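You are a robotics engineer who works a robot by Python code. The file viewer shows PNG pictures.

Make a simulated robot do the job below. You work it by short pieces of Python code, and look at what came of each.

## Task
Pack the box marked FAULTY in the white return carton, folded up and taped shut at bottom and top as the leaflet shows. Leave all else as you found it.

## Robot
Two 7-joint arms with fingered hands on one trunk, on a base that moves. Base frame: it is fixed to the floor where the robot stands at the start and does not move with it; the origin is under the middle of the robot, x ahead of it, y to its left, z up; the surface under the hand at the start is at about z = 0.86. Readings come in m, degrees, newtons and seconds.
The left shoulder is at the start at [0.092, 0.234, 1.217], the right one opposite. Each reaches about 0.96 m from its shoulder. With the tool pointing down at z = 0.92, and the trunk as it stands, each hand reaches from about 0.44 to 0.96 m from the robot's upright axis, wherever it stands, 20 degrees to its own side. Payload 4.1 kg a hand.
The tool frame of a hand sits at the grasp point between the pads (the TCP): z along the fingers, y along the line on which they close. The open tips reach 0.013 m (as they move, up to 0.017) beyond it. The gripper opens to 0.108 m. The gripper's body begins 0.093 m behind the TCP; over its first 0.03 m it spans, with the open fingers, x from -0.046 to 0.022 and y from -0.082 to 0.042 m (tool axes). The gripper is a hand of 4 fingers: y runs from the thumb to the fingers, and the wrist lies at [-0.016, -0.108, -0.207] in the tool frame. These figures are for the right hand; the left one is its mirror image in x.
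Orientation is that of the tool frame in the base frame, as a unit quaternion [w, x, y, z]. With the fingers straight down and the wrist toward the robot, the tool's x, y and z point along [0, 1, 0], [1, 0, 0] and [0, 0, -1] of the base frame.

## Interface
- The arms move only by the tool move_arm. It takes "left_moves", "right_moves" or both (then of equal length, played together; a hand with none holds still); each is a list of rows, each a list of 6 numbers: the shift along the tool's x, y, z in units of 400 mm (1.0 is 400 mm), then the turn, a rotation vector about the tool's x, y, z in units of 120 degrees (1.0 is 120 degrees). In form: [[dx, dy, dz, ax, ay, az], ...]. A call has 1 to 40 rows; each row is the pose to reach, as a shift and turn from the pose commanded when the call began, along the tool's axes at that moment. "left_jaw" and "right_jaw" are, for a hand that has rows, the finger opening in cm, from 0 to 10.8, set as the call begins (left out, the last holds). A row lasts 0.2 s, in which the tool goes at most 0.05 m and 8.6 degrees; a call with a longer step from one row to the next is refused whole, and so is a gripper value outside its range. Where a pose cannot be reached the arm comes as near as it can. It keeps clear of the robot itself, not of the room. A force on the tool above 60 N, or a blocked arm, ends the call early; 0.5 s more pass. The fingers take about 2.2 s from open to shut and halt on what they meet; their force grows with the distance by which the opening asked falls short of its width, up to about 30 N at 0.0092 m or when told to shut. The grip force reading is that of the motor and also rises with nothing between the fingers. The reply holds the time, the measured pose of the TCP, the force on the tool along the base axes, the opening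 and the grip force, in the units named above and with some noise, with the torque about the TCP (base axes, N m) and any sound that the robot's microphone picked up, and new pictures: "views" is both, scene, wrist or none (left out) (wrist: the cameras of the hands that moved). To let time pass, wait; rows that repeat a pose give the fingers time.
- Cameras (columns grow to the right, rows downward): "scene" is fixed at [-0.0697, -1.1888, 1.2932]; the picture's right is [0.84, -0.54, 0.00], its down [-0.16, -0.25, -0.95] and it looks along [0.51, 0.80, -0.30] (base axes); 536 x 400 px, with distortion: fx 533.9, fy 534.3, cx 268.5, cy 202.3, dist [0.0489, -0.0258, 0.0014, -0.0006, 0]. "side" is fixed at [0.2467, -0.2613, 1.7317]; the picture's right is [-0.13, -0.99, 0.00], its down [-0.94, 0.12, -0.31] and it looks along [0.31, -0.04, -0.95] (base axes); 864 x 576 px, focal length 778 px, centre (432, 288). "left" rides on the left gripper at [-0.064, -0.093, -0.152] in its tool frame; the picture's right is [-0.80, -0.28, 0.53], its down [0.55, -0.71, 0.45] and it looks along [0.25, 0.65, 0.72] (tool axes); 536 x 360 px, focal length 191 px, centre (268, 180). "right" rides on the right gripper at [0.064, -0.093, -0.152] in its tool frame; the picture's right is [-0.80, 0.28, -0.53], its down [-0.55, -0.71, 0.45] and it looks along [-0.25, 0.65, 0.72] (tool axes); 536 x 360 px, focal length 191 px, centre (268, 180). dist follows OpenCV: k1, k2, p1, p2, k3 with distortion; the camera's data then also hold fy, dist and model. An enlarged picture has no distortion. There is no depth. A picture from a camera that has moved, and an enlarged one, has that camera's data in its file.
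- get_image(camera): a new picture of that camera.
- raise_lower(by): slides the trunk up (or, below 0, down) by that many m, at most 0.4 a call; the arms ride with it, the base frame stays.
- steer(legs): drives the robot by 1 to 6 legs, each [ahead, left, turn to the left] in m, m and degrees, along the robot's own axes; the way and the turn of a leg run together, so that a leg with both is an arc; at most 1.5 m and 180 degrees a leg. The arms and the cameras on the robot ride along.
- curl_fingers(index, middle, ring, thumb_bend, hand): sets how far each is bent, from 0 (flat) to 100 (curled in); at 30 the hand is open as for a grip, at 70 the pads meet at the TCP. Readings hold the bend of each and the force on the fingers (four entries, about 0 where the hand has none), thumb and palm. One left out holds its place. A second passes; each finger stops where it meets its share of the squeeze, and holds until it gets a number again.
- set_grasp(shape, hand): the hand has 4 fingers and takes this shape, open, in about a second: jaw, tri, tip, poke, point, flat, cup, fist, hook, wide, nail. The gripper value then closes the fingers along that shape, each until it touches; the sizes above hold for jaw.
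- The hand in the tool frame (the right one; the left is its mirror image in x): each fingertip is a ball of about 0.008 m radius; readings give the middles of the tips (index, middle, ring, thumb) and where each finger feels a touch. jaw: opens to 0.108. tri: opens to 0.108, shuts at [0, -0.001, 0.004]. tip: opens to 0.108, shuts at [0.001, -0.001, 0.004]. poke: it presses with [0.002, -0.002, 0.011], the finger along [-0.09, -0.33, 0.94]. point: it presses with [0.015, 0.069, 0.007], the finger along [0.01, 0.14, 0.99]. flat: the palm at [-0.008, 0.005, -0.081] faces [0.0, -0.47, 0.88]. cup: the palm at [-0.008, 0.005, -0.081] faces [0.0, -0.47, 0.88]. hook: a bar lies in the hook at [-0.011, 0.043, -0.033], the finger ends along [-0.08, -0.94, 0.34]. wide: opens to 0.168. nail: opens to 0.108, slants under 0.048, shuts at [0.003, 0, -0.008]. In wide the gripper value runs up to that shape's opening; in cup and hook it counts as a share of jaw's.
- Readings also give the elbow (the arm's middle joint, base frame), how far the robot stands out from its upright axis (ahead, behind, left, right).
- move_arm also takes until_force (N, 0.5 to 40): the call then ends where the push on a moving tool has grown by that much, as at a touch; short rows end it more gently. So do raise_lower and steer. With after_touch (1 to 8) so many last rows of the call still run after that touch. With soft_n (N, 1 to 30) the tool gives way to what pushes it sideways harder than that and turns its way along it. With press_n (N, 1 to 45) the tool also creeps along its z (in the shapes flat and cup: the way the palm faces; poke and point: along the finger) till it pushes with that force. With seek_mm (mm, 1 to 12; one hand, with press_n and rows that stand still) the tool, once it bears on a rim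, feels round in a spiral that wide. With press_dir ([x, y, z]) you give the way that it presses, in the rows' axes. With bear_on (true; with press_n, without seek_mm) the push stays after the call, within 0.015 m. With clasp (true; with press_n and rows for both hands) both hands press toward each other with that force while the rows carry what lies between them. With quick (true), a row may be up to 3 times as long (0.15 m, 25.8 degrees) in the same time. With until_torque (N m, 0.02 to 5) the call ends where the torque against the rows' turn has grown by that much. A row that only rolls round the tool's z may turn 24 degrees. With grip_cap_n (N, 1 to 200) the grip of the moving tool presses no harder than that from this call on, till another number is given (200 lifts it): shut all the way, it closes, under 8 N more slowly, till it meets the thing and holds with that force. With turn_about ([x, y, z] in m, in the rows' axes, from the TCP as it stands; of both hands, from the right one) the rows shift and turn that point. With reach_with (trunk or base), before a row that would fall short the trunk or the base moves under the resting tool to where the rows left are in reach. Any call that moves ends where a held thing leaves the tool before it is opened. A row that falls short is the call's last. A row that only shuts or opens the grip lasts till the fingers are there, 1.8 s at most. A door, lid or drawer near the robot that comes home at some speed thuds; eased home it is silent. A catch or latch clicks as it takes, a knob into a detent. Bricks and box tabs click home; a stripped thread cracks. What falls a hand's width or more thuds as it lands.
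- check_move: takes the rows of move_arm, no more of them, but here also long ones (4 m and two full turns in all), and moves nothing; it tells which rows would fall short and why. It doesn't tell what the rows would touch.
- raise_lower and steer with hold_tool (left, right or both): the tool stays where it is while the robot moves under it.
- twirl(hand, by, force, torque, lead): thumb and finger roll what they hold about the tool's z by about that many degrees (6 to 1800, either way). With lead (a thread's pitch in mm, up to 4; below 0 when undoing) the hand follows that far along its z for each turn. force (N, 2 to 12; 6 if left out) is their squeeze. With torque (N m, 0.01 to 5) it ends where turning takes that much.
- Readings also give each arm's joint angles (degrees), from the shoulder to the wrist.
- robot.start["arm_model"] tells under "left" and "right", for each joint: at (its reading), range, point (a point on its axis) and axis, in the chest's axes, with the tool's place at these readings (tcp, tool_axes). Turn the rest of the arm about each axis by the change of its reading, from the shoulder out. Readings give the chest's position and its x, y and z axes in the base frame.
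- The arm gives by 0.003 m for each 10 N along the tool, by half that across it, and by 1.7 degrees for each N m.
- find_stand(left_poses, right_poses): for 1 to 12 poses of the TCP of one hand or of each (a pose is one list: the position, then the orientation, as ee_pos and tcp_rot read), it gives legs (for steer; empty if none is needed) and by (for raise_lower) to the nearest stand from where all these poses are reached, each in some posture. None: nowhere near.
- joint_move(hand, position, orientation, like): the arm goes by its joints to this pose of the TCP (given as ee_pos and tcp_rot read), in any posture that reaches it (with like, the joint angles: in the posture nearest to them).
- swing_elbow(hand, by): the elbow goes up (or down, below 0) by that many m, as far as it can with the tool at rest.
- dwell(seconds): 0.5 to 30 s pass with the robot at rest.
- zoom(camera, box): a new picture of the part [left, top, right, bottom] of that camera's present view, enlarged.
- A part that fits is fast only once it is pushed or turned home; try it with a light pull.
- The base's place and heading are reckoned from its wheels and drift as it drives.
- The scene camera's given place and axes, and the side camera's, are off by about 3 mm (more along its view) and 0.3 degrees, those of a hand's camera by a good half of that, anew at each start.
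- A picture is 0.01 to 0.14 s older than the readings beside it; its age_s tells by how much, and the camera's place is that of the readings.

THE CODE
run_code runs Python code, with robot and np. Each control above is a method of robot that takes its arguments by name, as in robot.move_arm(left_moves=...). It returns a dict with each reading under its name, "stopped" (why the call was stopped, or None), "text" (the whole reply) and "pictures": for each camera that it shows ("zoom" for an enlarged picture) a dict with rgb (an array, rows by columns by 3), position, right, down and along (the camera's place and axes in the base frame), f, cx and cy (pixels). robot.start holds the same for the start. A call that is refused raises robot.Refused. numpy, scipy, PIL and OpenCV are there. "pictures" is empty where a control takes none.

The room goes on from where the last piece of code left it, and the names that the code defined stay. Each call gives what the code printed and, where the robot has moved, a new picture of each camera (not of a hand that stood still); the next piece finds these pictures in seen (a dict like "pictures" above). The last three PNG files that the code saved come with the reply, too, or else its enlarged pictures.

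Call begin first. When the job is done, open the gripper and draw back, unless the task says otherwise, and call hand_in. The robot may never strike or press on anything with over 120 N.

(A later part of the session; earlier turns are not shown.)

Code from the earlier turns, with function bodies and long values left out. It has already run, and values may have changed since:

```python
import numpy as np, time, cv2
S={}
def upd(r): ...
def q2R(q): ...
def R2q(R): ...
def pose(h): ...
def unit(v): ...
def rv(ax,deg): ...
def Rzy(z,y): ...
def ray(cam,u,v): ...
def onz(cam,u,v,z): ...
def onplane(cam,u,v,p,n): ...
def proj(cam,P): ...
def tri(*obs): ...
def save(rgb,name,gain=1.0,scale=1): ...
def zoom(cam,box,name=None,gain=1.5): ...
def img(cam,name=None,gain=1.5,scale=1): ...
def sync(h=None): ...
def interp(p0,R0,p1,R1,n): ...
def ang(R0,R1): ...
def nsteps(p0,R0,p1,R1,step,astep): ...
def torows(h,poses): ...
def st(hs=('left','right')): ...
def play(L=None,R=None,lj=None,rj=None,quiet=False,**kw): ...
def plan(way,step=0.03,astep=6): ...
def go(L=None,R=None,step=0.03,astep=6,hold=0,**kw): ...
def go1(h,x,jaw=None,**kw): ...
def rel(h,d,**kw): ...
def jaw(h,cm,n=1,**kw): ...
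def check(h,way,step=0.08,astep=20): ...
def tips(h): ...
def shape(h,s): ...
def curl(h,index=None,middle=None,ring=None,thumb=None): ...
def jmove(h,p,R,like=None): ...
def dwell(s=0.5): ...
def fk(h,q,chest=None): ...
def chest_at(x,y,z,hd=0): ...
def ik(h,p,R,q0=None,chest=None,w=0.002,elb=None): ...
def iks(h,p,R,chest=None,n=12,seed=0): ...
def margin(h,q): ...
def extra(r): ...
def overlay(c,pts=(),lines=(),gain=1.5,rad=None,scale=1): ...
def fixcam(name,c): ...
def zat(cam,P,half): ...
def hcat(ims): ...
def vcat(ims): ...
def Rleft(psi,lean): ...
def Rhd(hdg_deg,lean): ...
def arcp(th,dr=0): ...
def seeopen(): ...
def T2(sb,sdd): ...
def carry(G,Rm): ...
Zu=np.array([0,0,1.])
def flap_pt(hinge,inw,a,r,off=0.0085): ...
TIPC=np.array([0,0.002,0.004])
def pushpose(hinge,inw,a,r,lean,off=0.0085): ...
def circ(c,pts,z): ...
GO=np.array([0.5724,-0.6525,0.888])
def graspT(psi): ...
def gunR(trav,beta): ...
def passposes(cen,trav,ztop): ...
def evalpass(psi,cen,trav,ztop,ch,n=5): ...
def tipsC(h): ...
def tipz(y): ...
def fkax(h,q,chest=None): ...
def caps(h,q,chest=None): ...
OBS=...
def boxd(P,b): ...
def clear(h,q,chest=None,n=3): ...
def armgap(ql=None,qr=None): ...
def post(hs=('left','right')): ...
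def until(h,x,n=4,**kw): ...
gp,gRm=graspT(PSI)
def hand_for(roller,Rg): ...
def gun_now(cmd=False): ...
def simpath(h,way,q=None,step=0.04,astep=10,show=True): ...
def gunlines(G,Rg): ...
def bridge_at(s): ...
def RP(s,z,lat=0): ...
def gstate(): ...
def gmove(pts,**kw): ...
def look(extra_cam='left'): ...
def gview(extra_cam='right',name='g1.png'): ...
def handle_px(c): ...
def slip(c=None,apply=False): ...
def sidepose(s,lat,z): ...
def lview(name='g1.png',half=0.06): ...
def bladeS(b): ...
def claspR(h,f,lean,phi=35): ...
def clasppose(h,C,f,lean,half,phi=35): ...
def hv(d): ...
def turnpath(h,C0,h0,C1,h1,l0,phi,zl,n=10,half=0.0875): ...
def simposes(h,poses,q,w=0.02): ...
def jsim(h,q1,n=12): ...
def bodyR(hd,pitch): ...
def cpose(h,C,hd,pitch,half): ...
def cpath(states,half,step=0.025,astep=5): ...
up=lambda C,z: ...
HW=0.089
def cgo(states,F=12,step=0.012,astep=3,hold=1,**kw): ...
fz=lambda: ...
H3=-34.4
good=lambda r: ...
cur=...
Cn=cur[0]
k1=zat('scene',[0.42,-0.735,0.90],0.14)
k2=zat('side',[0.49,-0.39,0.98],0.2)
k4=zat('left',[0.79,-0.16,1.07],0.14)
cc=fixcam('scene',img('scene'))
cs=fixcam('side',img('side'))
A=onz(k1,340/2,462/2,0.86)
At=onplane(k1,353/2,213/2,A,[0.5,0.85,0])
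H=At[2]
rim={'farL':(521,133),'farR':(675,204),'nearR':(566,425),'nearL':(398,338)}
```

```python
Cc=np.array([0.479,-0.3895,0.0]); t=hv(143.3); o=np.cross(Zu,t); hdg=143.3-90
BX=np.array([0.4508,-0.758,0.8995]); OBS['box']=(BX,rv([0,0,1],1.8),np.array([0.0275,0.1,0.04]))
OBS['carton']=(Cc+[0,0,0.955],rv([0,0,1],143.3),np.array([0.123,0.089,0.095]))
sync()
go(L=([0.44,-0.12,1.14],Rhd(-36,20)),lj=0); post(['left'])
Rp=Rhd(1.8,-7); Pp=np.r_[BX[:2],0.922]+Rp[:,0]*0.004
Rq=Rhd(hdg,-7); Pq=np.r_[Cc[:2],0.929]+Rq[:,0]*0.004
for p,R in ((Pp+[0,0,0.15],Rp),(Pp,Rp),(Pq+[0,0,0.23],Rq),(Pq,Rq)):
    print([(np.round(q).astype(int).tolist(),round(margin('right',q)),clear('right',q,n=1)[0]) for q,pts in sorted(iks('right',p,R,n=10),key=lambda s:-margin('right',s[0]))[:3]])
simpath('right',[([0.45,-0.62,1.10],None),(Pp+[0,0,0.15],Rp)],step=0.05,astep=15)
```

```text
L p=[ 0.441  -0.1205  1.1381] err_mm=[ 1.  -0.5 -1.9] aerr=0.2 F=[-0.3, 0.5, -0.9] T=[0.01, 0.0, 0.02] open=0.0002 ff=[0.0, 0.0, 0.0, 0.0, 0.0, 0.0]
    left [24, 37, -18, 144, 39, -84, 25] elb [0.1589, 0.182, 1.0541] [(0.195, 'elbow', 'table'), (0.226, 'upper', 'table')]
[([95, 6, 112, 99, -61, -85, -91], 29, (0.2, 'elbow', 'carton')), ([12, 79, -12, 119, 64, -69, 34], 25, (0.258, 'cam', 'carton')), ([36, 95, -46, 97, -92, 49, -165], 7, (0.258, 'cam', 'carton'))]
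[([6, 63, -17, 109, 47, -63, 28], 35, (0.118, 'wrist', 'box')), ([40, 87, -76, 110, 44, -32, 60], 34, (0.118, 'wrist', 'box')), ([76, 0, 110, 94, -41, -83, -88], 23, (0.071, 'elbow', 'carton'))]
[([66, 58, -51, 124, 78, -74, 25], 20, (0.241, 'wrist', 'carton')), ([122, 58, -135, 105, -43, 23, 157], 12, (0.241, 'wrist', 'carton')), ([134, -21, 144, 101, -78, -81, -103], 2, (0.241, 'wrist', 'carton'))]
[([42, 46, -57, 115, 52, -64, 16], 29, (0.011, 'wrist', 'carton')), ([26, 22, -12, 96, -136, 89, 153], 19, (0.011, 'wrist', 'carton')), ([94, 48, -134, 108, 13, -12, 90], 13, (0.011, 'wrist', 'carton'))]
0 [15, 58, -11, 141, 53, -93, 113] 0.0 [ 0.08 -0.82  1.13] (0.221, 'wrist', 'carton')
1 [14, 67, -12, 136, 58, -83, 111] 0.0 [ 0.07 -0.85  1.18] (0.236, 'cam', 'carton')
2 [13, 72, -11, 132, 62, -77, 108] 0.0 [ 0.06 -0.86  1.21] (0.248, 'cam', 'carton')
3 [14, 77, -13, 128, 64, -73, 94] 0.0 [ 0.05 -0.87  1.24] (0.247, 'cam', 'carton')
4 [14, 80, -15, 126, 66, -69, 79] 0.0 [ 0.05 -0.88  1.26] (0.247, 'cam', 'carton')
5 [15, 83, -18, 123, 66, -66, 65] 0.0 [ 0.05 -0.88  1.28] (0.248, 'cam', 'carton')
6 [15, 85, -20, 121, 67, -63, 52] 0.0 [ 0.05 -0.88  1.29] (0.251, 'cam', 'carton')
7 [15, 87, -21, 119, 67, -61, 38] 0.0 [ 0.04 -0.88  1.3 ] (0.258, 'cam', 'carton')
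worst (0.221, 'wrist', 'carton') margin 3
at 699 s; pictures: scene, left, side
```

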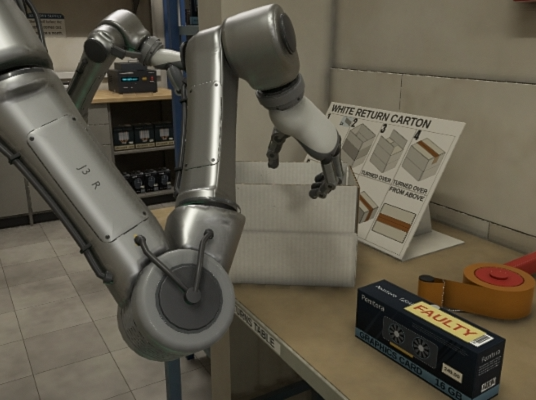

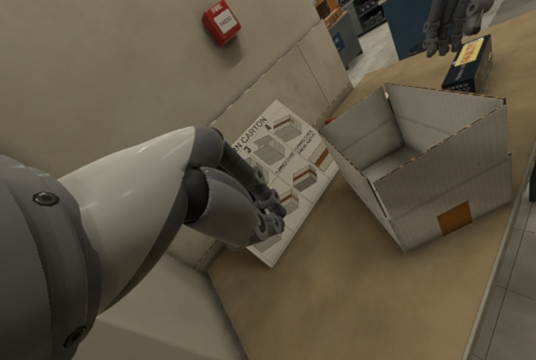

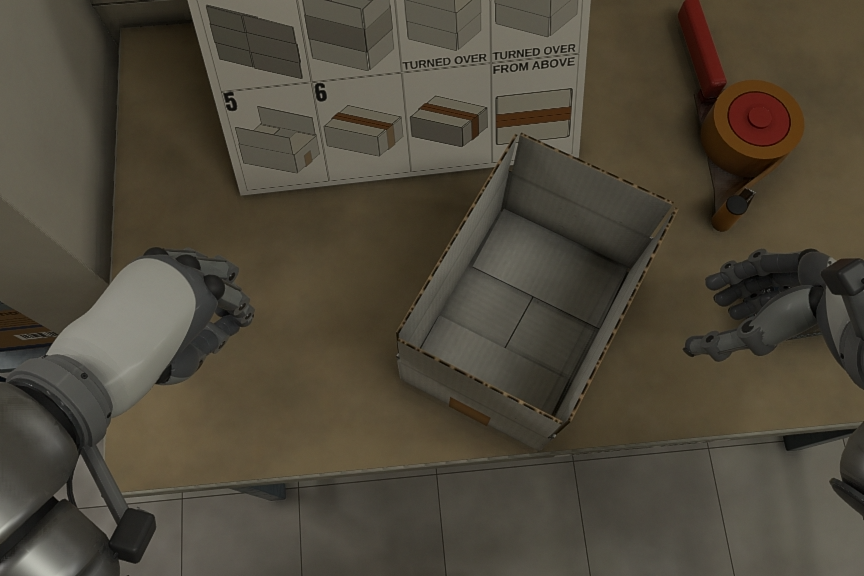

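```python
go(R=[([0.45,-0.62,1.10],None),(Pp+[0,0,0.15],Rp)],rj=8.5,hold=1); post(['right'])
go(R=(Pp+[0,0,0.045],Rp),step=0.02,hold=2); post(['right'])
def boxlines(b):
    c,R,h=b; P=lambda *s: c+R@(np.array(s)*h)
    return [[P(1,1,z),P(1,-1,z),P(-1,-1,z),P(-1,1,z),P(1,1,z)] for z in (1,-1)]
cr=img('right'); cc=fixcam('scene',img('scene'))
save(hcat([overlay(cr,pts=tips('right'),rad=0.008,lines=boxlines(OBS['box']),gain=1.8,scale=1.5),overlay(cc,pts=tips('right'),rad=0.008,lines=boxlines(OBS['box']),gain=1.6,scale=1.35)]),'a.png')
```

```text
R p=[ 0.4539 -0.7532  1.0712] err_mm=[ 3.2  0.8 -0.8] aerr=0.2 F=[-0.5, 0.6, -0.1] T=[0.01, -0.01, 0.01] open=0.0843 ff=[0.0, 0.0, 0.0, 0.1, 0.0, 0.0]
    right [11, 70, -4, 119, 61, -80, 30] elb [0.0503, -0.8585, 1.1929] [(0.26, 'cam', 'carton'), (0.27, 'wrist', 'box')]
 R p=[ 0.4516 -0.7542  0.9686] err_mm=[ 0.9 -0.2  1.6] aerr=0.2 F=[0.0, -0.1, 1.2] T=[-0.05, 0.05, -0.01] open=0.0843 ff=[0.1, 0.0, 0.1, 0.0, 0.0, 0.1]
    right [6, 62, -10, 114, 50, -71, 27] elb [0.0361, -0.8421, 1.1406] [(0.168, 'wrist', 'box'), (0.175, 'cam', 'box')]
at 706 s; pictures: scene, right, side, a.png
```

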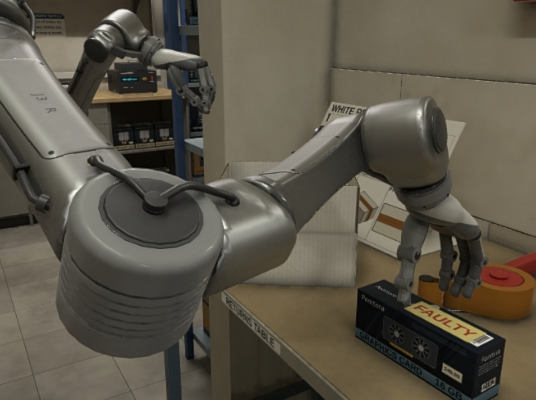

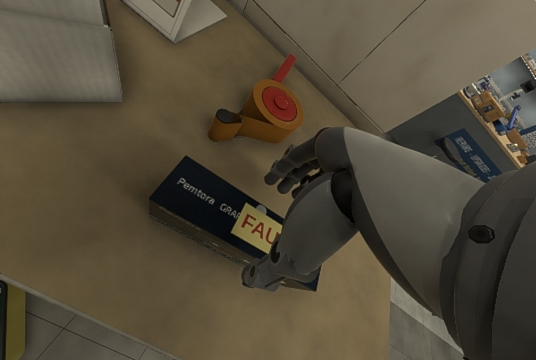

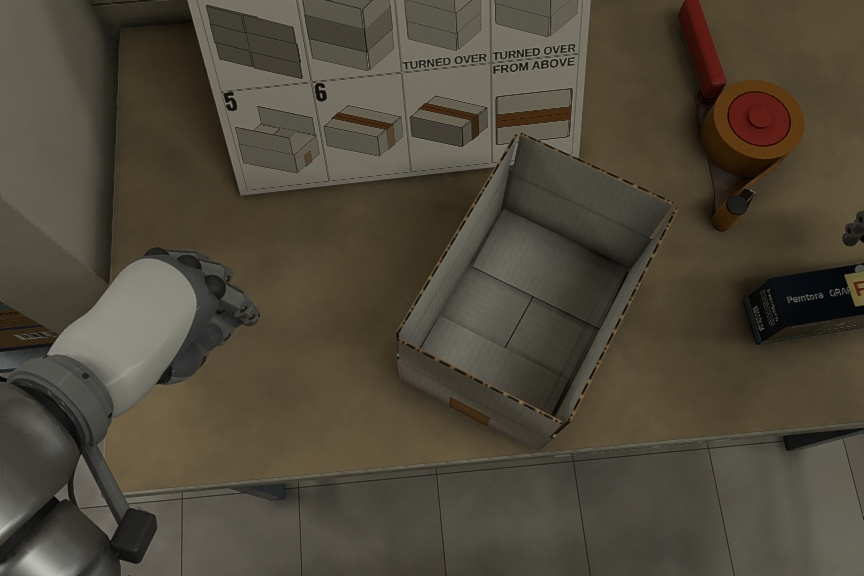

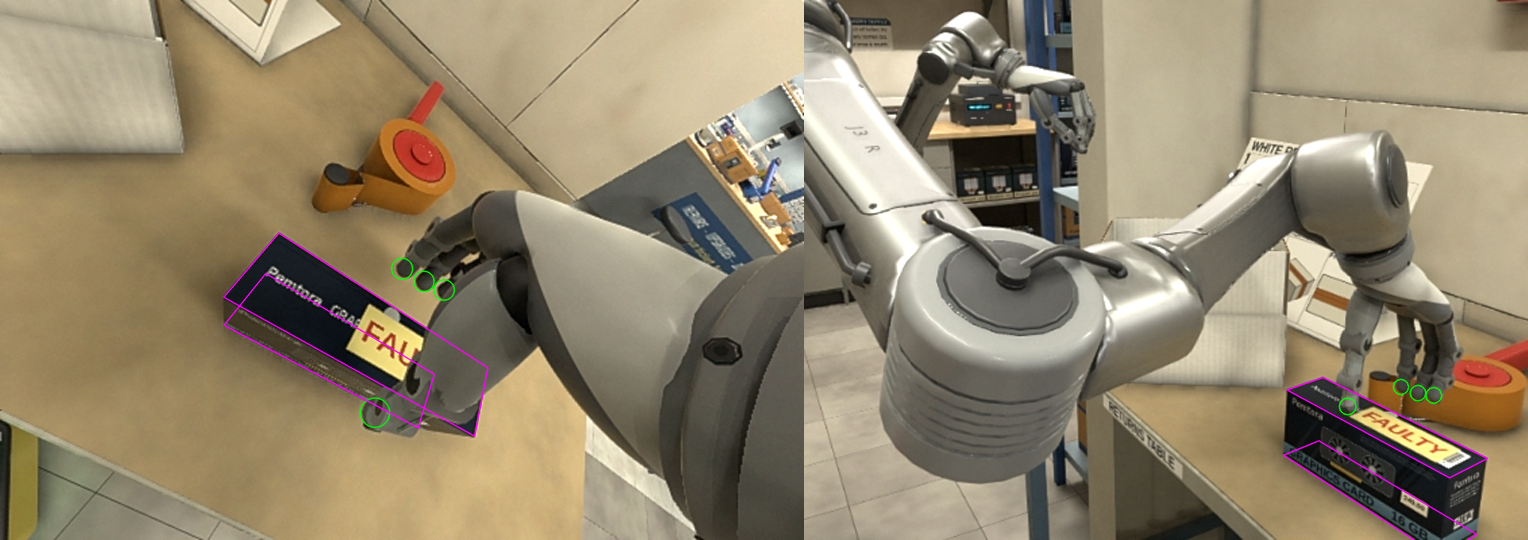

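```python
go(R=(Pp,Rp),step=0.01,hold=1,until_force=6)
jaw('right',0,n=3,grip_cap_n=22)
print(S['right_fingertips'],S['right_grip_force'])
go(R=(Pp+[0,0,0.02],Rp),step=0.005,hold=3); print(S['right_mean force'])
```

```text
R p=[ 0.4504 -0.7536  0.9225] err_mm=[-0.3  0.4  0.5] aerr=0.2 F=[-0.5, -0.7, 0.8] T=[0.01, 0.03, 0.0] open=0.0843 ff=[0.0, 0.0, 0.0, 0.0, 0.0, 0.1]
 R p=[ 0.4501 -0.7537  0.9224] err_mm=[-0.6  0.3  0.4] aerr=0.3 F=[-0.1, -0.6, 0.2] T=[0.03, -0.03, 0.05] open=0.0475 ff=[11.2, 6.0, 3.0, 0.0, 21.4, 0.1]
[[0.0079, 0.032, 0.0041], [-0.0093, 0.0327, 0.0045], [-0.0263, 0.0325, -0.0004], [-0.0026, -0.0338, 0.0024]] 21.8
 R p=[ 0.4526 -0.7534  0.9438] err_mm=[1.9 0.6 1.8] aerr=0.1 F=[0.8, 1.0, -4.2] T=[-0.01, -0.02, -0.02] open=0.047 ff=[12.1, 6.1, 3.1, 0.1, 21.1, 0.0]
[0.07, 0.23, -3.5]
at 715 s; pictures: scene, right, side
```

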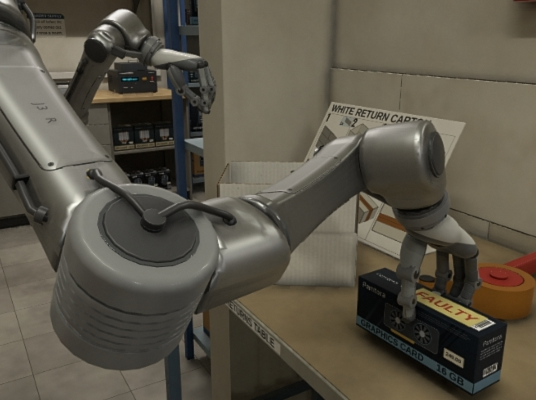

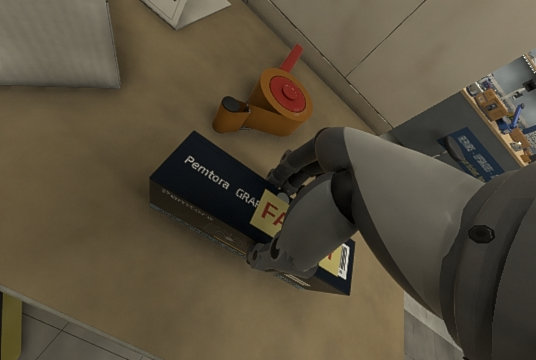

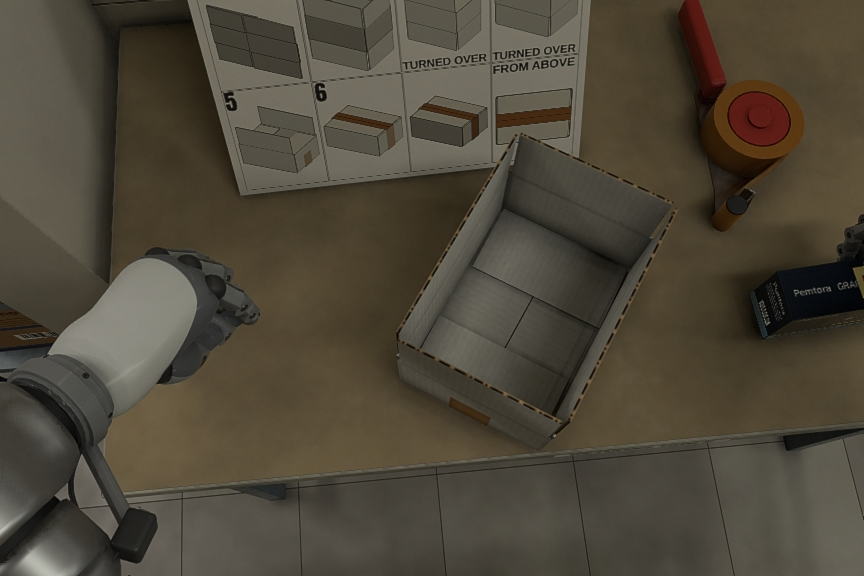

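```python
BIH=(Rp.T@(BX-Pp),Rp.T@rv([0,0,1],1.8))
def boxnow():
    p,R=pose('right'); return (p+R@BIH[0],R@BIH[1],np.array([0.027,0.1,0.0395]))
r=go(R=[(np.r_[Pp[:2],1.15],Rp),(np.r_[Pq[:2],1.15],Rq),(np.r_[Pq[:2],1.125],Rq)],step=0.022,astep=4,hold=2); post(['right'])
def cartlines(zs=(0.962,1.049),a=0.1205,b=0.086):
    return [[RP(a,z,b),RP(a,z,-b),RP(-a,z,-b),RP(-a,z,b),RP(a,z,b)] for z in zs]
cr=img('right'); cc=fixcam('scene',img('scene')); cs=fixcam('side',img('side'))
L_=boxlines(boxnow())+cartlines((1.049,))
save(vcat([hcat([overlay(cr,lines=L_,gain=1.8,scale=1.5),overlay(cc,lines=L_,gain=1.6,scale=1.35)]),overlay(cs,lines=L_,gain=1.6)]),'a.png')
```

```text
R p=[ 0.4759 -0.3868  1.1247] err_mm=[ 0.1  0.3 -0.3] aerr=0.4 F=[-0.6, 0.4, -4.2] T=[0.03, -0.04, 0.02] open=0.0471 ff=[11.4, 6.5, 3.2, 0.0, 20.9, 0.0]
    right [50, 45, -34, 124, 68, -90, 20] elb [0.2764, -0.7207, 1.1811] [(0.194, 'elbow', 'box'), (0.204, 'fore', 'carton')]
at 725 s; pictures: scene, right, side, a.png
```

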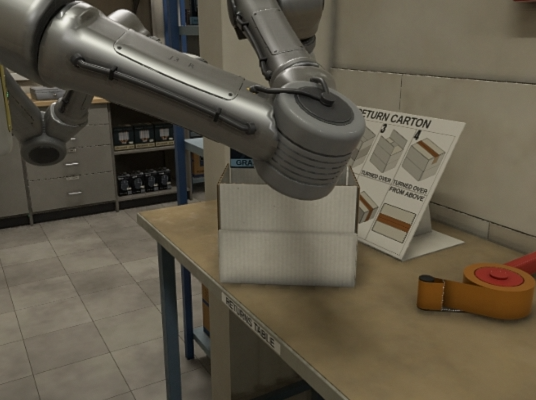

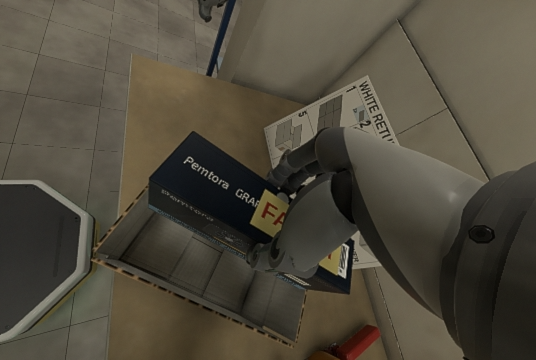

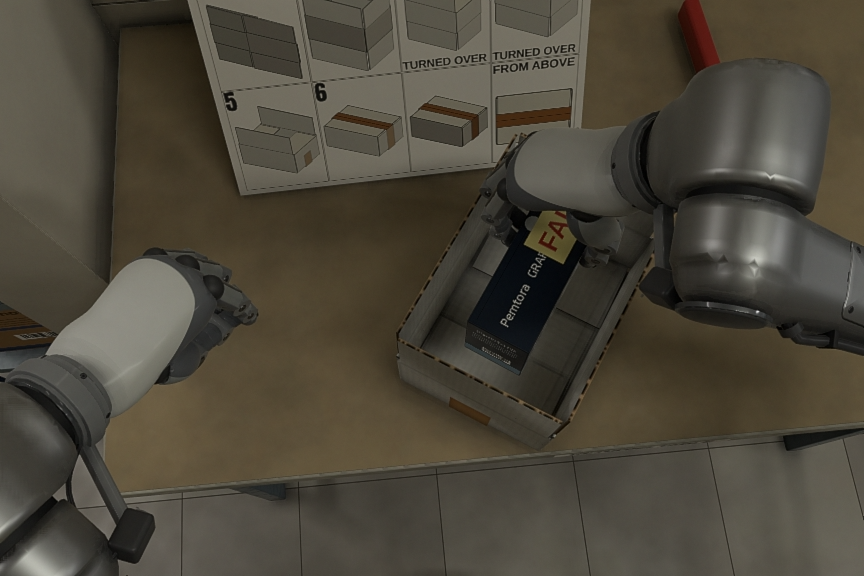

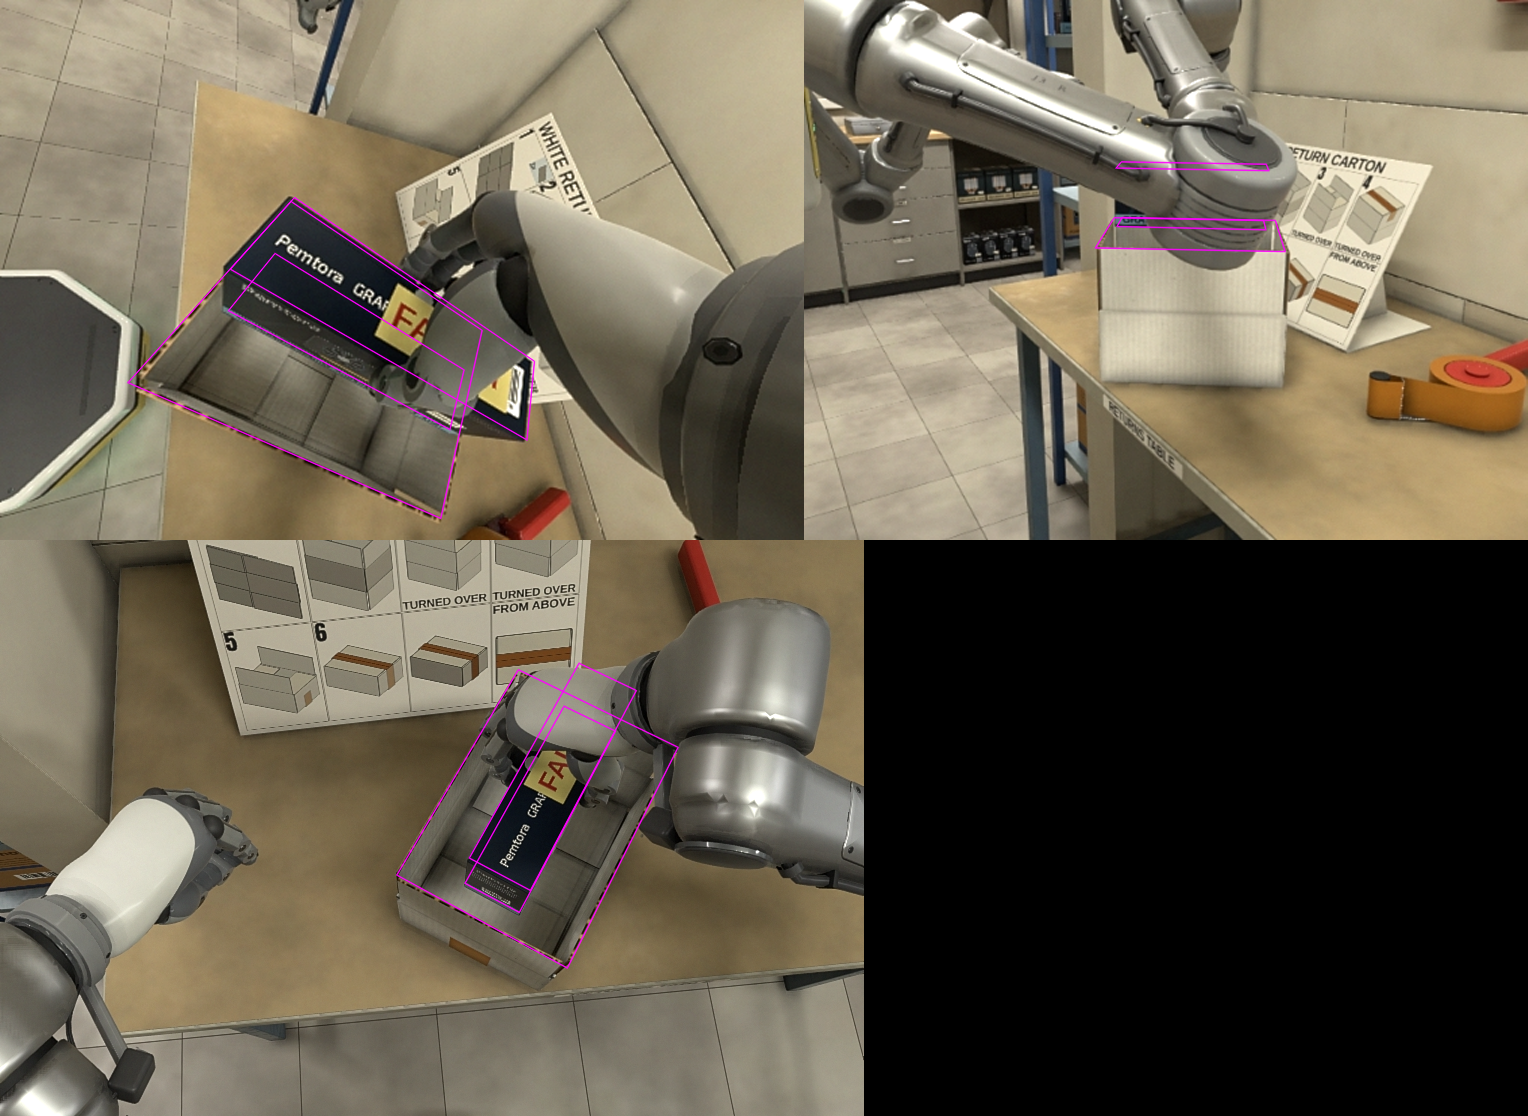

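```python
OBS.pop('box')
r=upd(robot.swing_elbow(hand='right',by=0.08)); extra(r); post(['right'])
Pq2=Pq-t*0.0015+o*0.002
r=go(R=(np.r_[Pq2[:2],0.99],Rq),step=0.01,until_force=3); post(['right'])
if not r['stopped']:
    r=go(R=(np.r_[Pq2[:2],0.938],Rq),step=0.005,until_force=3,hold=2); post(['right']); print(S.get('right_mean force'))
```

```text
right [60, 55, -49, 125, 73, -76, 24] elb [0.2759, -0.7551, 1.258] [(0.209, 'wrist', 'carton'), (0.213, 'cam', 'carton')]
 R p=[ 0.4765 -0.3891  0.9891] err_mm=[ 0.7  0.5 -0.9] aerr=0.2 F=[-0.5, 0.2, -3.7] T=[0.01, -0.02, -0.01] open=0.0462 ff=[11.0, 6.2, 3.4, 0.0, 20.5, 0.1]
    right [48, 51, -56, 120, 57, -67, 20] elb [0.244, -0.751, 1.1785] [(0.074, 'wrist', 'carton'), (0.078, 'cam', 'carton')]
 R p=[ 0.4763 -0.3891  0.9382] err_mm=[0.5 0.5 0.2] aerr=0.2 F=[0.7, 0.0, -3.6] T=[-0.01, -0.03, 0.03] open=0.0462 ff=[10.9, 6.3, 3.4, 0.1, 20.6, 0.0]
    right [44, 48, -59, 116, 52, -63, 18] elb [0.2351, -0.7419, 1.1531] [(0.022, 'wrist', 'carton'), (0.026, 'cam', 'carton')]
[0.32, 0.04, -3.94]
at 737 s; pictures: scene, right, side
```

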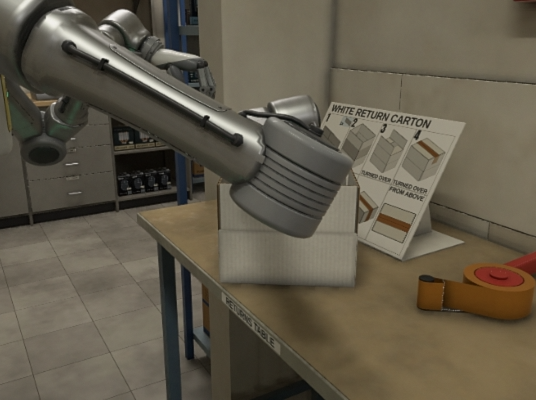

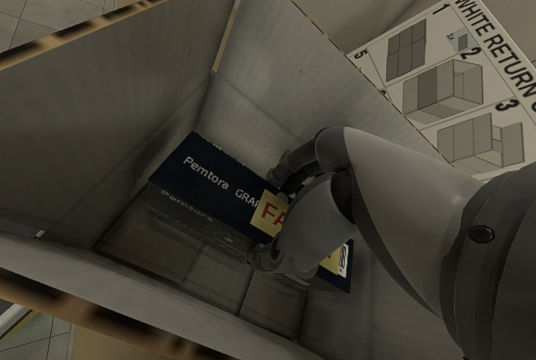

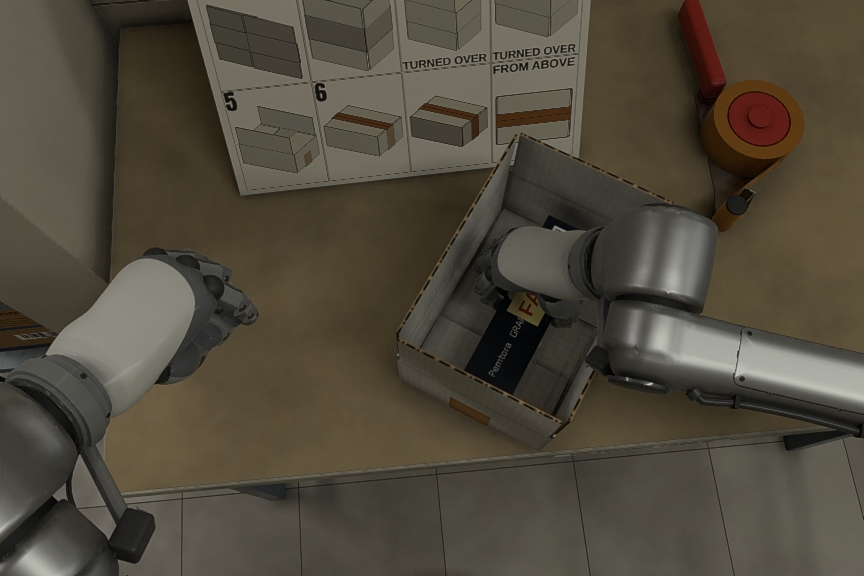

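```python
r=go(R=(np.r_[Pq2[:2],0.924],Rq),step=0.0015,until_force=3.5); dwell(0.5); print(S['right_force'],S.get('right_mean force'))
if S['right_force'][2]>-1.5:
    jaw('right',7.0,n=3)
    p,R=pose('right'); print('box top est',(p+R@BIH[0])[2]+0.0395); BOXIN=boxnow()
    r=go(R=(np.r_[Pq2[:2],1.10],Rq),step=0.012,hold=1); post(['right'])
```

```text
!! stopped in row 8 (right hand): the force on the tool changed by as much as was asked; the commanded pose now lies on the row's line, as far along as the tool got
 R p=[ 0.4756 -0.3891  0.9324] err_mm=[0. 0. 0.] aerr=0.0 F=[-0.5, 0.2, -2.7] T=[0.02, -0.03, 0.02] open=0.0462 ff=[10.9, 6.9, 3.5, 0.0, 20.7, 0.0]
[0.9, 0.3, -2.3] [0.22, 0.12, -2.78]
at 742 s; pictures: scene, right, side
```

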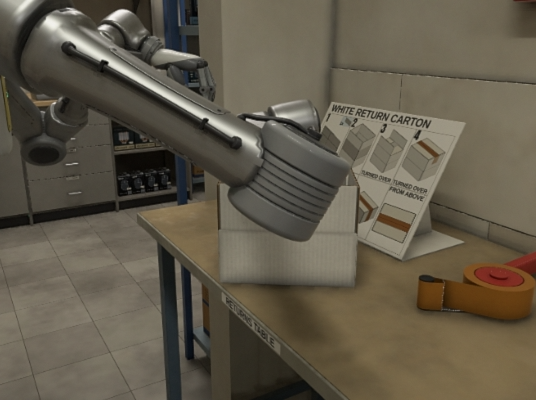

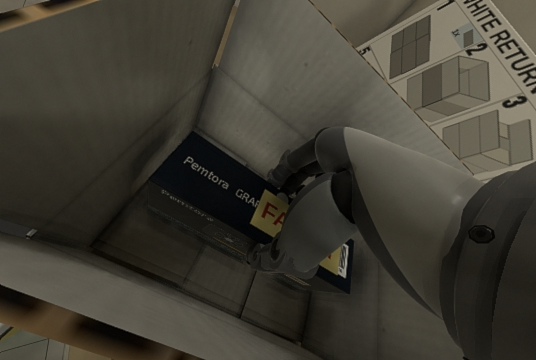

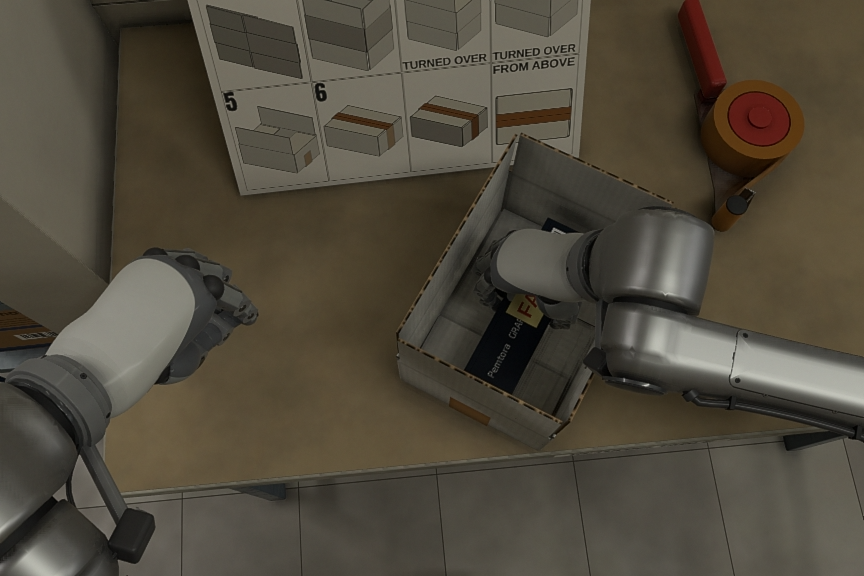

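```python
r=go(R=(np.r_[Pq2[:2],0.9308],Rq),step=0.001,hold=3); print(S['right_mean force'])
if S['right_mean force'][2]>-1.5:
    p,R=pose('right'); print('box top est',(p+R@BIH[0])[2]+0.0395); BOXIN=boxnow()
    jaw('right',7.0,n=3)
    r=go(R=(np.r_[Pq2[:2],1.10],Rq),step=0.012,hold=1); post(['right'])
```

```text
R p=[ 0.4753 -0.389   0.9313] err_mm=[-0.5  0.6  0.5] aerr=0.1 F=[0.6, -0.6, 1.6] T=[0.13, -0.07, 0.03] open=0.0463 ff=[10.9, 6.8, 3.5, 0.0, 21.4, 0.1]
[0.18, -0.17, 1.23]
box top est 0.9483094019117042
 R p=[ 0.4758 -0.3885  0.9316] err_mm=[-0.   1.1  0.8] aerr=0.2 F=[-0.2, -0.1, -0.4] T=[0.02, -0.02, 0.02] open=0.0693 ff=[0.0, 0.0, 0.0, 0.1, 0.0, 0.1]
 R p=[ 0.4765 -0.39    1.0986] err_mm=[ 0.7 -0.4 -1.4] aerr=0.2 F=[0.0, -0.4, -0.5] T=[-0.04, -0.02, 0.04] open=0.0693 ff=[0.0, 0.0, 0.0, 0.1, 0.0, 0.1]
    right [57, 54, -50, 125, 70, -75, 23] elb [0.2679, -0.757, 1.2403] [(0.183, 'wrist', 'carton'), (0.187, 'cam', 'carton')]
at 753 s; pictures: scene, right, side
```

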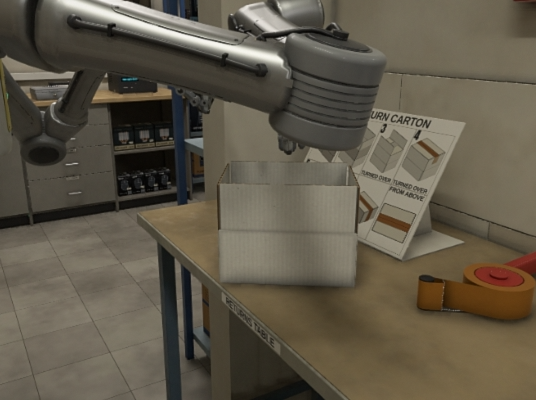

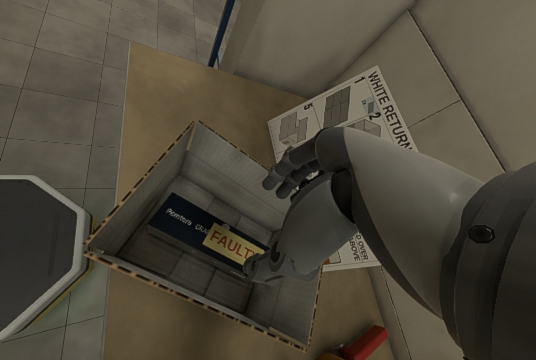

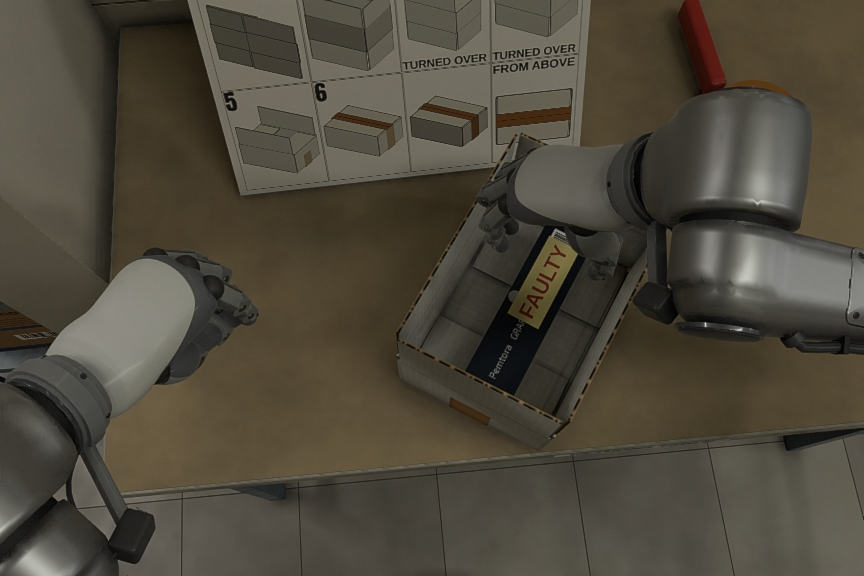

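```python
ZT=0.969; hdg=143.3+90-360
Rb=Rhd(hdg,0); Rs=Rhd(hdg+12,33)
OBS['carton']=(Cc+[0,0,0.914],rv([0,0,1],143.3),np.array([0.123,0.089,0.055]))
GRASP={'p':np.array([0.6853,-0.7094,0.8935])-GO+[0,0.0015,0.003],'R':gRm}
gun_obs=OBS.pop('gun')
TS=[(-0.19,0.08,-15),(-0.165,-0.052,-15),(-0.135,-0.052,-15),(-0.13,0.0,-15),(-0.11,0.012,-5),(0,0.012,0),(0.055,0.012,20),(0.108,0.012,40),(0.135,0,52),(0.135,-0.064,52),(0.135,-0.064,39),(0.2,-0.06,39),(0.2,0.08,30)]
for cz in (1.28,1.33):
    ch=chest_at(-0.094,-0.2675,cz)
    p,R=hand_for(RP(TS[0][0],ZT+TS[0][1]),gunR(t,TS[0][2]))
    for q,pts in iks('right',p,R,ch,n=8):
        out=[];mm=999;wc=(9,)
        for s_,dz_,b_ in TS:
            p,R=hand_for(RP(s_,ZT+dz_),gunR(t,b_))
            for w in (0.05,0.003): q,e,a,pts=ik('right',p,R,q,ch,w=w)
            out.append(np.round(q).astype(int).tolist()); mm=min(mm,margin('right',q)); wc=min(wc,clear('right',q,ch,n=1)[0])
        print(cz,out[0],out[2],out[5],out[9],round(mm),wc)
    for nm,(p,R) in (('bridge',(bridge_at(0.078)+[0,0,ZT+0.012],Rb)),('bridge0',(bridge_at(0.0)+[0,0,ZT+0.012],Rb)),('side',sidepose(0.03,-0.068,ZT+0.01))):
        print(nm,[(np.round(q).astype(int).tolist(),round(margin('left',q)),clear('left',q,ch,n=1)[0]) for q,pts in sorted(iks('left',p,R,ch,n=8),key=lambda s:-margin('left',s[0]))[:3]])
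OBS['gun']=gun_obs
for s_,dz_,b_ in TS[:4]:
    G=RP(s_,ZT+dz_); P=np.array([x for L in gunlines(G,gunR(t,b_)) for x in L]+[G+gunR(t,b_)@np.array([0.293,-0.0275,z]) for z in (-0.02,0.02)]); print(round(float(boxd(P,OBS['leaflet']).min()),3))
```

```text
1.28 [61, 69, -78, 99, 127, 39, 37] [35, 57, -57, 97, 111, 35, 30] [31, 62, -57, 127, 120, 51, -2] [-14, 19, -40, 114, -5, 35, 24] 7 (0.044, 'wrist', 'carton')
1.28 [27, 21, 12, 76, -90, 26, -171] [15, 19, 2, 81, -90, 15, -171] [6, 33, -14, 107, -126, -6, -135] [1, 36, -41, 111, -156, -40, -166] 1 (0.025, 'j6', 'table')
1.28 [24, 30, -8, 95, 34, -14, 79] [15, 25, -14, 91, 34, 0, 72] [1, 14, -15, 117, 2, -6, 78] [-16, 14, -35, 112, -17, 38, 34] 11 (0.032, 'j6', 'carton')
1.28 [44, 63, -56, 77, -96, -24, -108] [42, 57, -71, 73, -92, -42, -113] [57, 64, -101, 106, -71, -71, -149] [1, 36, -41, 111, -156, -40, -166] 1 (0.041, 'j6', 'table')
1.28 [54, 67, -74, 77, -86, -33, -109] [44, 58, -75, 73, -89, -44, -113] [57, 64, -101, 106, -71, -71, -149] [1, 36, -41, 111, -156, -40, -166] 1 (0.041, 'j6', 'table')
bridge [([79, 30, -87, 78, -55, 60, 102], 53, (0.135, 'wrist', 'carton')), ([121, 9, -139, 81, -150, -47, -121], 8, (0.135, 'wrist', 'carton'))]
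bridge0 [([81, 19, -87, 57, -50, 67, 93], 42, (0.135, 'wrist', 'carton')), ([116, 2, -140, 60, -154, -58, -113], 7, (0.135, 'wrist', 'carton'))]
side [([67, 31, -84, 60, -19, 66, 73], 49, (0.115, 'j6', 'leaflet')), ([52, 19, -40, 52, -63, 84, 89], 31, (0.095, 'j6', 'leaflet')), ([97, 22, -129, 56, -146, -71, -123], 18, (0.126, 'cam', 'carton'))]
1.33 [47, 63, -62, 95, 119, 33, 34] [28, 49, -50, 89, 98, 31, 36] [17, 52, -44, 121, 111, 39, -3] [-9, 25, -48, 109, 11, 43, 8] 15 (0.044, 'wrist', 'carton')
1.33 [22, 30, -11, 90, 37, -7, 76] [15, 26, -19, 84, 37, 9, 71] [-1, 14, -16, 113, 14, 0, 64] [-13, 18, -40, 105, -5, 44, 23] 15 (0.032, 'j6', 'carton')
1.33 [45, 61, -61, 72, -99, -29, -104] [42, 53, -77, 65, -95, -47, -108] [48, 60, -93, 99, -77, -68, -147] [2, 36, -45, 102, -156, -49, -167] 5 (0.039, 'j6', 'table')
1.33 [52, 63, -75, 72, -90, -36, -105] [43, 53, -78, 65, -93, -47, -108] [48, 60, -93, 99, -77, -69, -147] [2, 36, -45, 102, -156, -49, -167] 4 (0.039, 'j6', 'table')
bridge [([74, 27, -87, 75, -59, 59, 99], 50, (0.135, 'wrist', 'carton')), ([116, 6, -139, 78, -151, -45, -123], 8, (0.135, 'wrist', 'carton'))]
bridge0 [([78, 16, -88, 53, -51, 66, 90], 39, (0.135, 'wrist', 'carton')), ([110, 0, -140, 56, -155, -56, -114], 7, (0.135, 'wrist', 'carton'))]
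side [([63, 27, -83, 53, -21, 68, 69], 47, (0.12, 'j6', 'leaflet')), ([91, 18, -129, 50, -146, -72, -125], 18, (0.126, 'cam', 'carton')), ([93, -18, 146, 70, 114, 114, 25], 1, (0.126, 'cam', 'carton'))]
0.058
0.021
0.028
0.051
at 753 s; pictures: none, as the robot has not moved
```

```python
print(TIPC)
ZH=0.9635
HN={'left':(RP(0.1205,ZH),-t),'right':(RP(-0.1205,ZH),t)}
OBS['carton']=(Cc+[0,0,0.955],rv([0,0,1],143.3),np.array([0.123,0.089,0.095]))
def sf(h,a,off=0.009,r=0.062): return pushpose(*HN[h],a,r,max(0,32*(1-a/95)),off)
for h in HN:
    for a,off in ((0,0.035),(50,0.009),(99,0.009)):
        p,R=sf(h,a,off)
        print(h,a,p.round(3),[(np.round(q).astype(int).tolist(),round(margin(h,q)),clear(h,q,n=1)[0]) for q,pts in sorted(iks(h,p,R,n=8),key=lambda s:-margin(h,s[0]))[:3]])
post()
p,R=sf('right',0,0.035)
simpath('right',[([0.55,-0.52,1.15],Rhd(100,10)),(p+[0,0,0.08],R),(p,R)],step=0.05,astep=15)
```

```text
[0.    0.002 0.004]
left 0 [ 0.351 -0.294  1.028] [([36, 39, -81, 136, -24, -67, 73], 8, (0.165, 'wrist', 'carton')), ([-11, -11, -13, 134, -157, 67, 147], 7, (0.165, 'wrist', 'carton')), ([8, 19, -28, 136, -163, 63, -171], 1, (0.164, 'wrist', 'carton'))]
left 50 [ 0.413 -0.341  1.014] [([52, 32, -79, 126, 8, -73, 71], 18, (0.088, 'wrist', 'carton')), ([73, 36, -78, 120, -153, 65, -106], 11, (0.088, 'wrist', 'carton'))]
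left 99 [ 0.431 -0.354  0.967] [([80, 29, -86, 102, -133, 57, -114], 31, (0.042, 'wrist', 'carton')), ([66, 29, -87, 116, 28, -68, 75], 28, (0.042, 'wrist', 'carton'))]
right 0 [ 0.607 -0.485  1.028] []
right 50 [ 0.545 -0.438  1.014] [([79, 31, -115, 28, -18, 105, 39], 10, (0.079, 'wrist', 'leaflet')), ([93, 6, 146, 48, 68, 114, 6], 1, (0.079, 'wrist', 'leaflet')), ([91, 19, -146, 27, -163, -106, -139], 1, (0.077, 'wrist', 'leaflet'))]
right 99 [ 0.527 -0.425  0.967] [([76, 39, -98, 52, -43, 84, 53], 31, (0.042, 'wrist', 'carton')), ([97, -11, 134, 74, 80, 102, -7], 12, (0.042, 'wrist', 'carton'))]
    left [24, 37, -18, 144, 39, -84, 25] elb [0.1587, 0.1825, 1.0519] [(0.197, 'elbow', 'table'), (0.227, 'upper', 'table')]
    right [57, 54, -50, 125, 70, -75, 23] elb [0.2679, -0.757, 1.2403] [(0.183, 'wrist', 'carton'), (0.187, 'cam', 'carton')]
0 [55, 59, -45, 118, 84, -69, 1] 0.0 [ 0.25 -0.77  1.25] (0.189, 'wrist', 'carton')
1 [55, 60, -40, 109, 99, -71, -22] 0.0 [ 0.25 -0.78  1.26] (0.196, 'wrist', 'carton')
2 [56, 59, -36, 97, 111, -78, -43] 0.0 [ 0.25 -0.78  1.26] (0.208, 'wrist', 'carton')
3 [61, 58, -38, 83, 121, -88, -62] 0.0 [ 0.27 -0.76  1.28] (0.229, 'wrist', 'carton')
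4 [68, 52, -45, 66, 129, -97, -77] 0.0 [ 0.3  -0.72  1.29] (0.206, 'wrist', 'leaflet')
5 [77, 41, -56, 40, 135, -110, -95] 0.0 [ 0.35 -0.65  1.32] (0.158, 'wrist', 'leaflet')
6 [84, 36, -77, 28, 150, -114, -110] 0.016 [ 0.37 -0.6   1.34] (0.138, 'wrist', 'leaflet')
7 [85, 34, -83, 29, 153, -114, -119] 0.036 [ 0.37 -0.59  1.34] (0.126, 'wrist', 'leaflet')
8 [81, 32, -78, 26, 146, -114, -121] 0.037 [ 0.37 -0.58  1.31] (0.107, 'wrist', 'leaflet')
9 [77, 29, -70, 24, 136, -114, -123] 0.04 [ 0.37 -0.57  1.28] (0.095, 'wrist', 'leaflet')
worst (0.095, 'wrist', 'leaflet') margin 1
at 753 s; pictures: none, as the robot has not moved
```

```python
go(R=([0.53,-0.56,1.14],Rhd(65,0)),rj=0,hold=4)
def fpush(h,hinge,inw,a,head,lean,r=0.062,gap=0.0,lat=0.0):
    """closed hand with tool-y heading `head`, leaning toward inw by `lean`; foremost fingertip lies on the flap's outer face"""
    ax=np.cross(inw,Zu); R=rv(ax,lean)@Rhd(head,0)
    if R[:,2]@inw<-1e-6: R=rv(ax,-lean)@Rhd(head,0)
    th=np.radians(a); u=np.sin(th)*inw+np.cos(th)*Zu; n=-np.cos(th)*inw+np.sin(th)*Zu
    T=TCL[h]@R.T; d=T@n; w=np.exp(-(d-d.min())/0.002); c=(T*w[:,None]).sum(0)/w.sum(); c=c+n*(d.min()-c@n)
    return (hinge+u*r+n*(0.0095+gap)+ax*lat-c,R)
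TCL={h:np.array(S[h+'_fingertips']) for h in ('left','right')}; print(TCL)
for h,heads in (('left',(-37,-70,-100)),('right',(53,75,95))):
  for hd in heads:
    out=[]
    q=np.array(S[h+'_joint angles'])
    for a,gap in ((0,0.03),(0,0),(30,0),(60,0),(99,0)):
        p,R=fpush(h,*HN[h],a,hd,max(0,30*(1-a/95)),gap=gap)
        for w in (0.05,0.01,0.003): q,e,_,pts=ik(h,p,R,q,w=w)
        out.append((np.round(q).astype(int).tolist(),round(margin(h,q)),round(e,3),clear(h,q,n=1)[0][0]))
    print(h,hd,out[0],out[2],out[4])
```

```text
R p=[ 0.5316 -0.5604  1.1382] err_mm=[ 1.6 -0.4 -1.8] aerr=0.2 F=[-0.4, -0.2, -0.1] T=[0.0, -0.01, -0.01] open=0.0 ff=[0.1, 0.0, 0.1, 0.0, 0.0, 0.0]
{'left': array([[-0.0112,  0.0074,  0.0054],
       [ 0.0107, -0.0057, -0.0011],
       [ 0.028 ,  0.0038,  0.0016],
       [-0.0031,  0.0044,  0.0001]]), 'right': array([[ 0.009 ,  0.0024,  0.0037],
       [-0.0099,  0.0038,  0.0052],
       [-0.0276,  0.0047,  0.0002],
       [ 0.0013, -0.009 ,  0.004 ]])}
left -37 ([26, 36, -71, 138, -19, -66, 59], 6, np.float64(0.0), 0.172) ([45, 34, -76, 131, -1, -72, 68], 13, np.float64(0.0), 0.113) ([63, 30, -83, 117, 28, -70, 71], 27, np.float64(0.0), 0.044)
left -70 ([63, 49, -105, 135, -24, -47, 74], 9, np.float64(0.0), 0.162) ([73, 43, -102, 128, -1, -42, 71], 16, np.float64(0.0), 0.104) ([68, 35, -85, 112, 50, -46, 32], 32, np.float64(0.0), 0.042)
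left -100 ([69, 53, -105, 134, -5, -25, 40], 10, np.float64(0.0), 0.146) ([83, 46, -109, 125, 17, -18, 39], 19, np.float64(0.0), 0.094) ([70, 32, -78, 102, 87, -49, -21], 42, np.float64(0.0), 0.042)
right 53 ([58, 44, -41, 62, 108, -77, -25], 38, np.float64(0.0), 0.128) ([51, 51, -44, 91, 97, -65, -9], 50, np.float64(0.0), 0.092) ([43, 53, -54, 113, 59, -55, 11], 31, np.float64(0.0), 0.041)
right 75 ([68, 34, -42, 33, 117, -93, -58], 22, np.float64(0.0), 0.116) ([54, 46, -42, 77, 110, -76, -38], 39, np.float64(0.0), 0.098) ([47, 52, -52, 106, 82, -58, -22], 38, np.float64(0.0), 0.041)
right 95 ([70, 26, -15, 21, 91, -108, -78], 7, np.float64(0.014), 0.108) ([61, 42, -46, 62, 120, -87, -63], 28, np.float64(0.0), 0.097) ([53, 50, -54, 97, 98, -66, -49], 47, np.float64(0.0), 0.041)
at 757 s; pictures: scene, right, side
```

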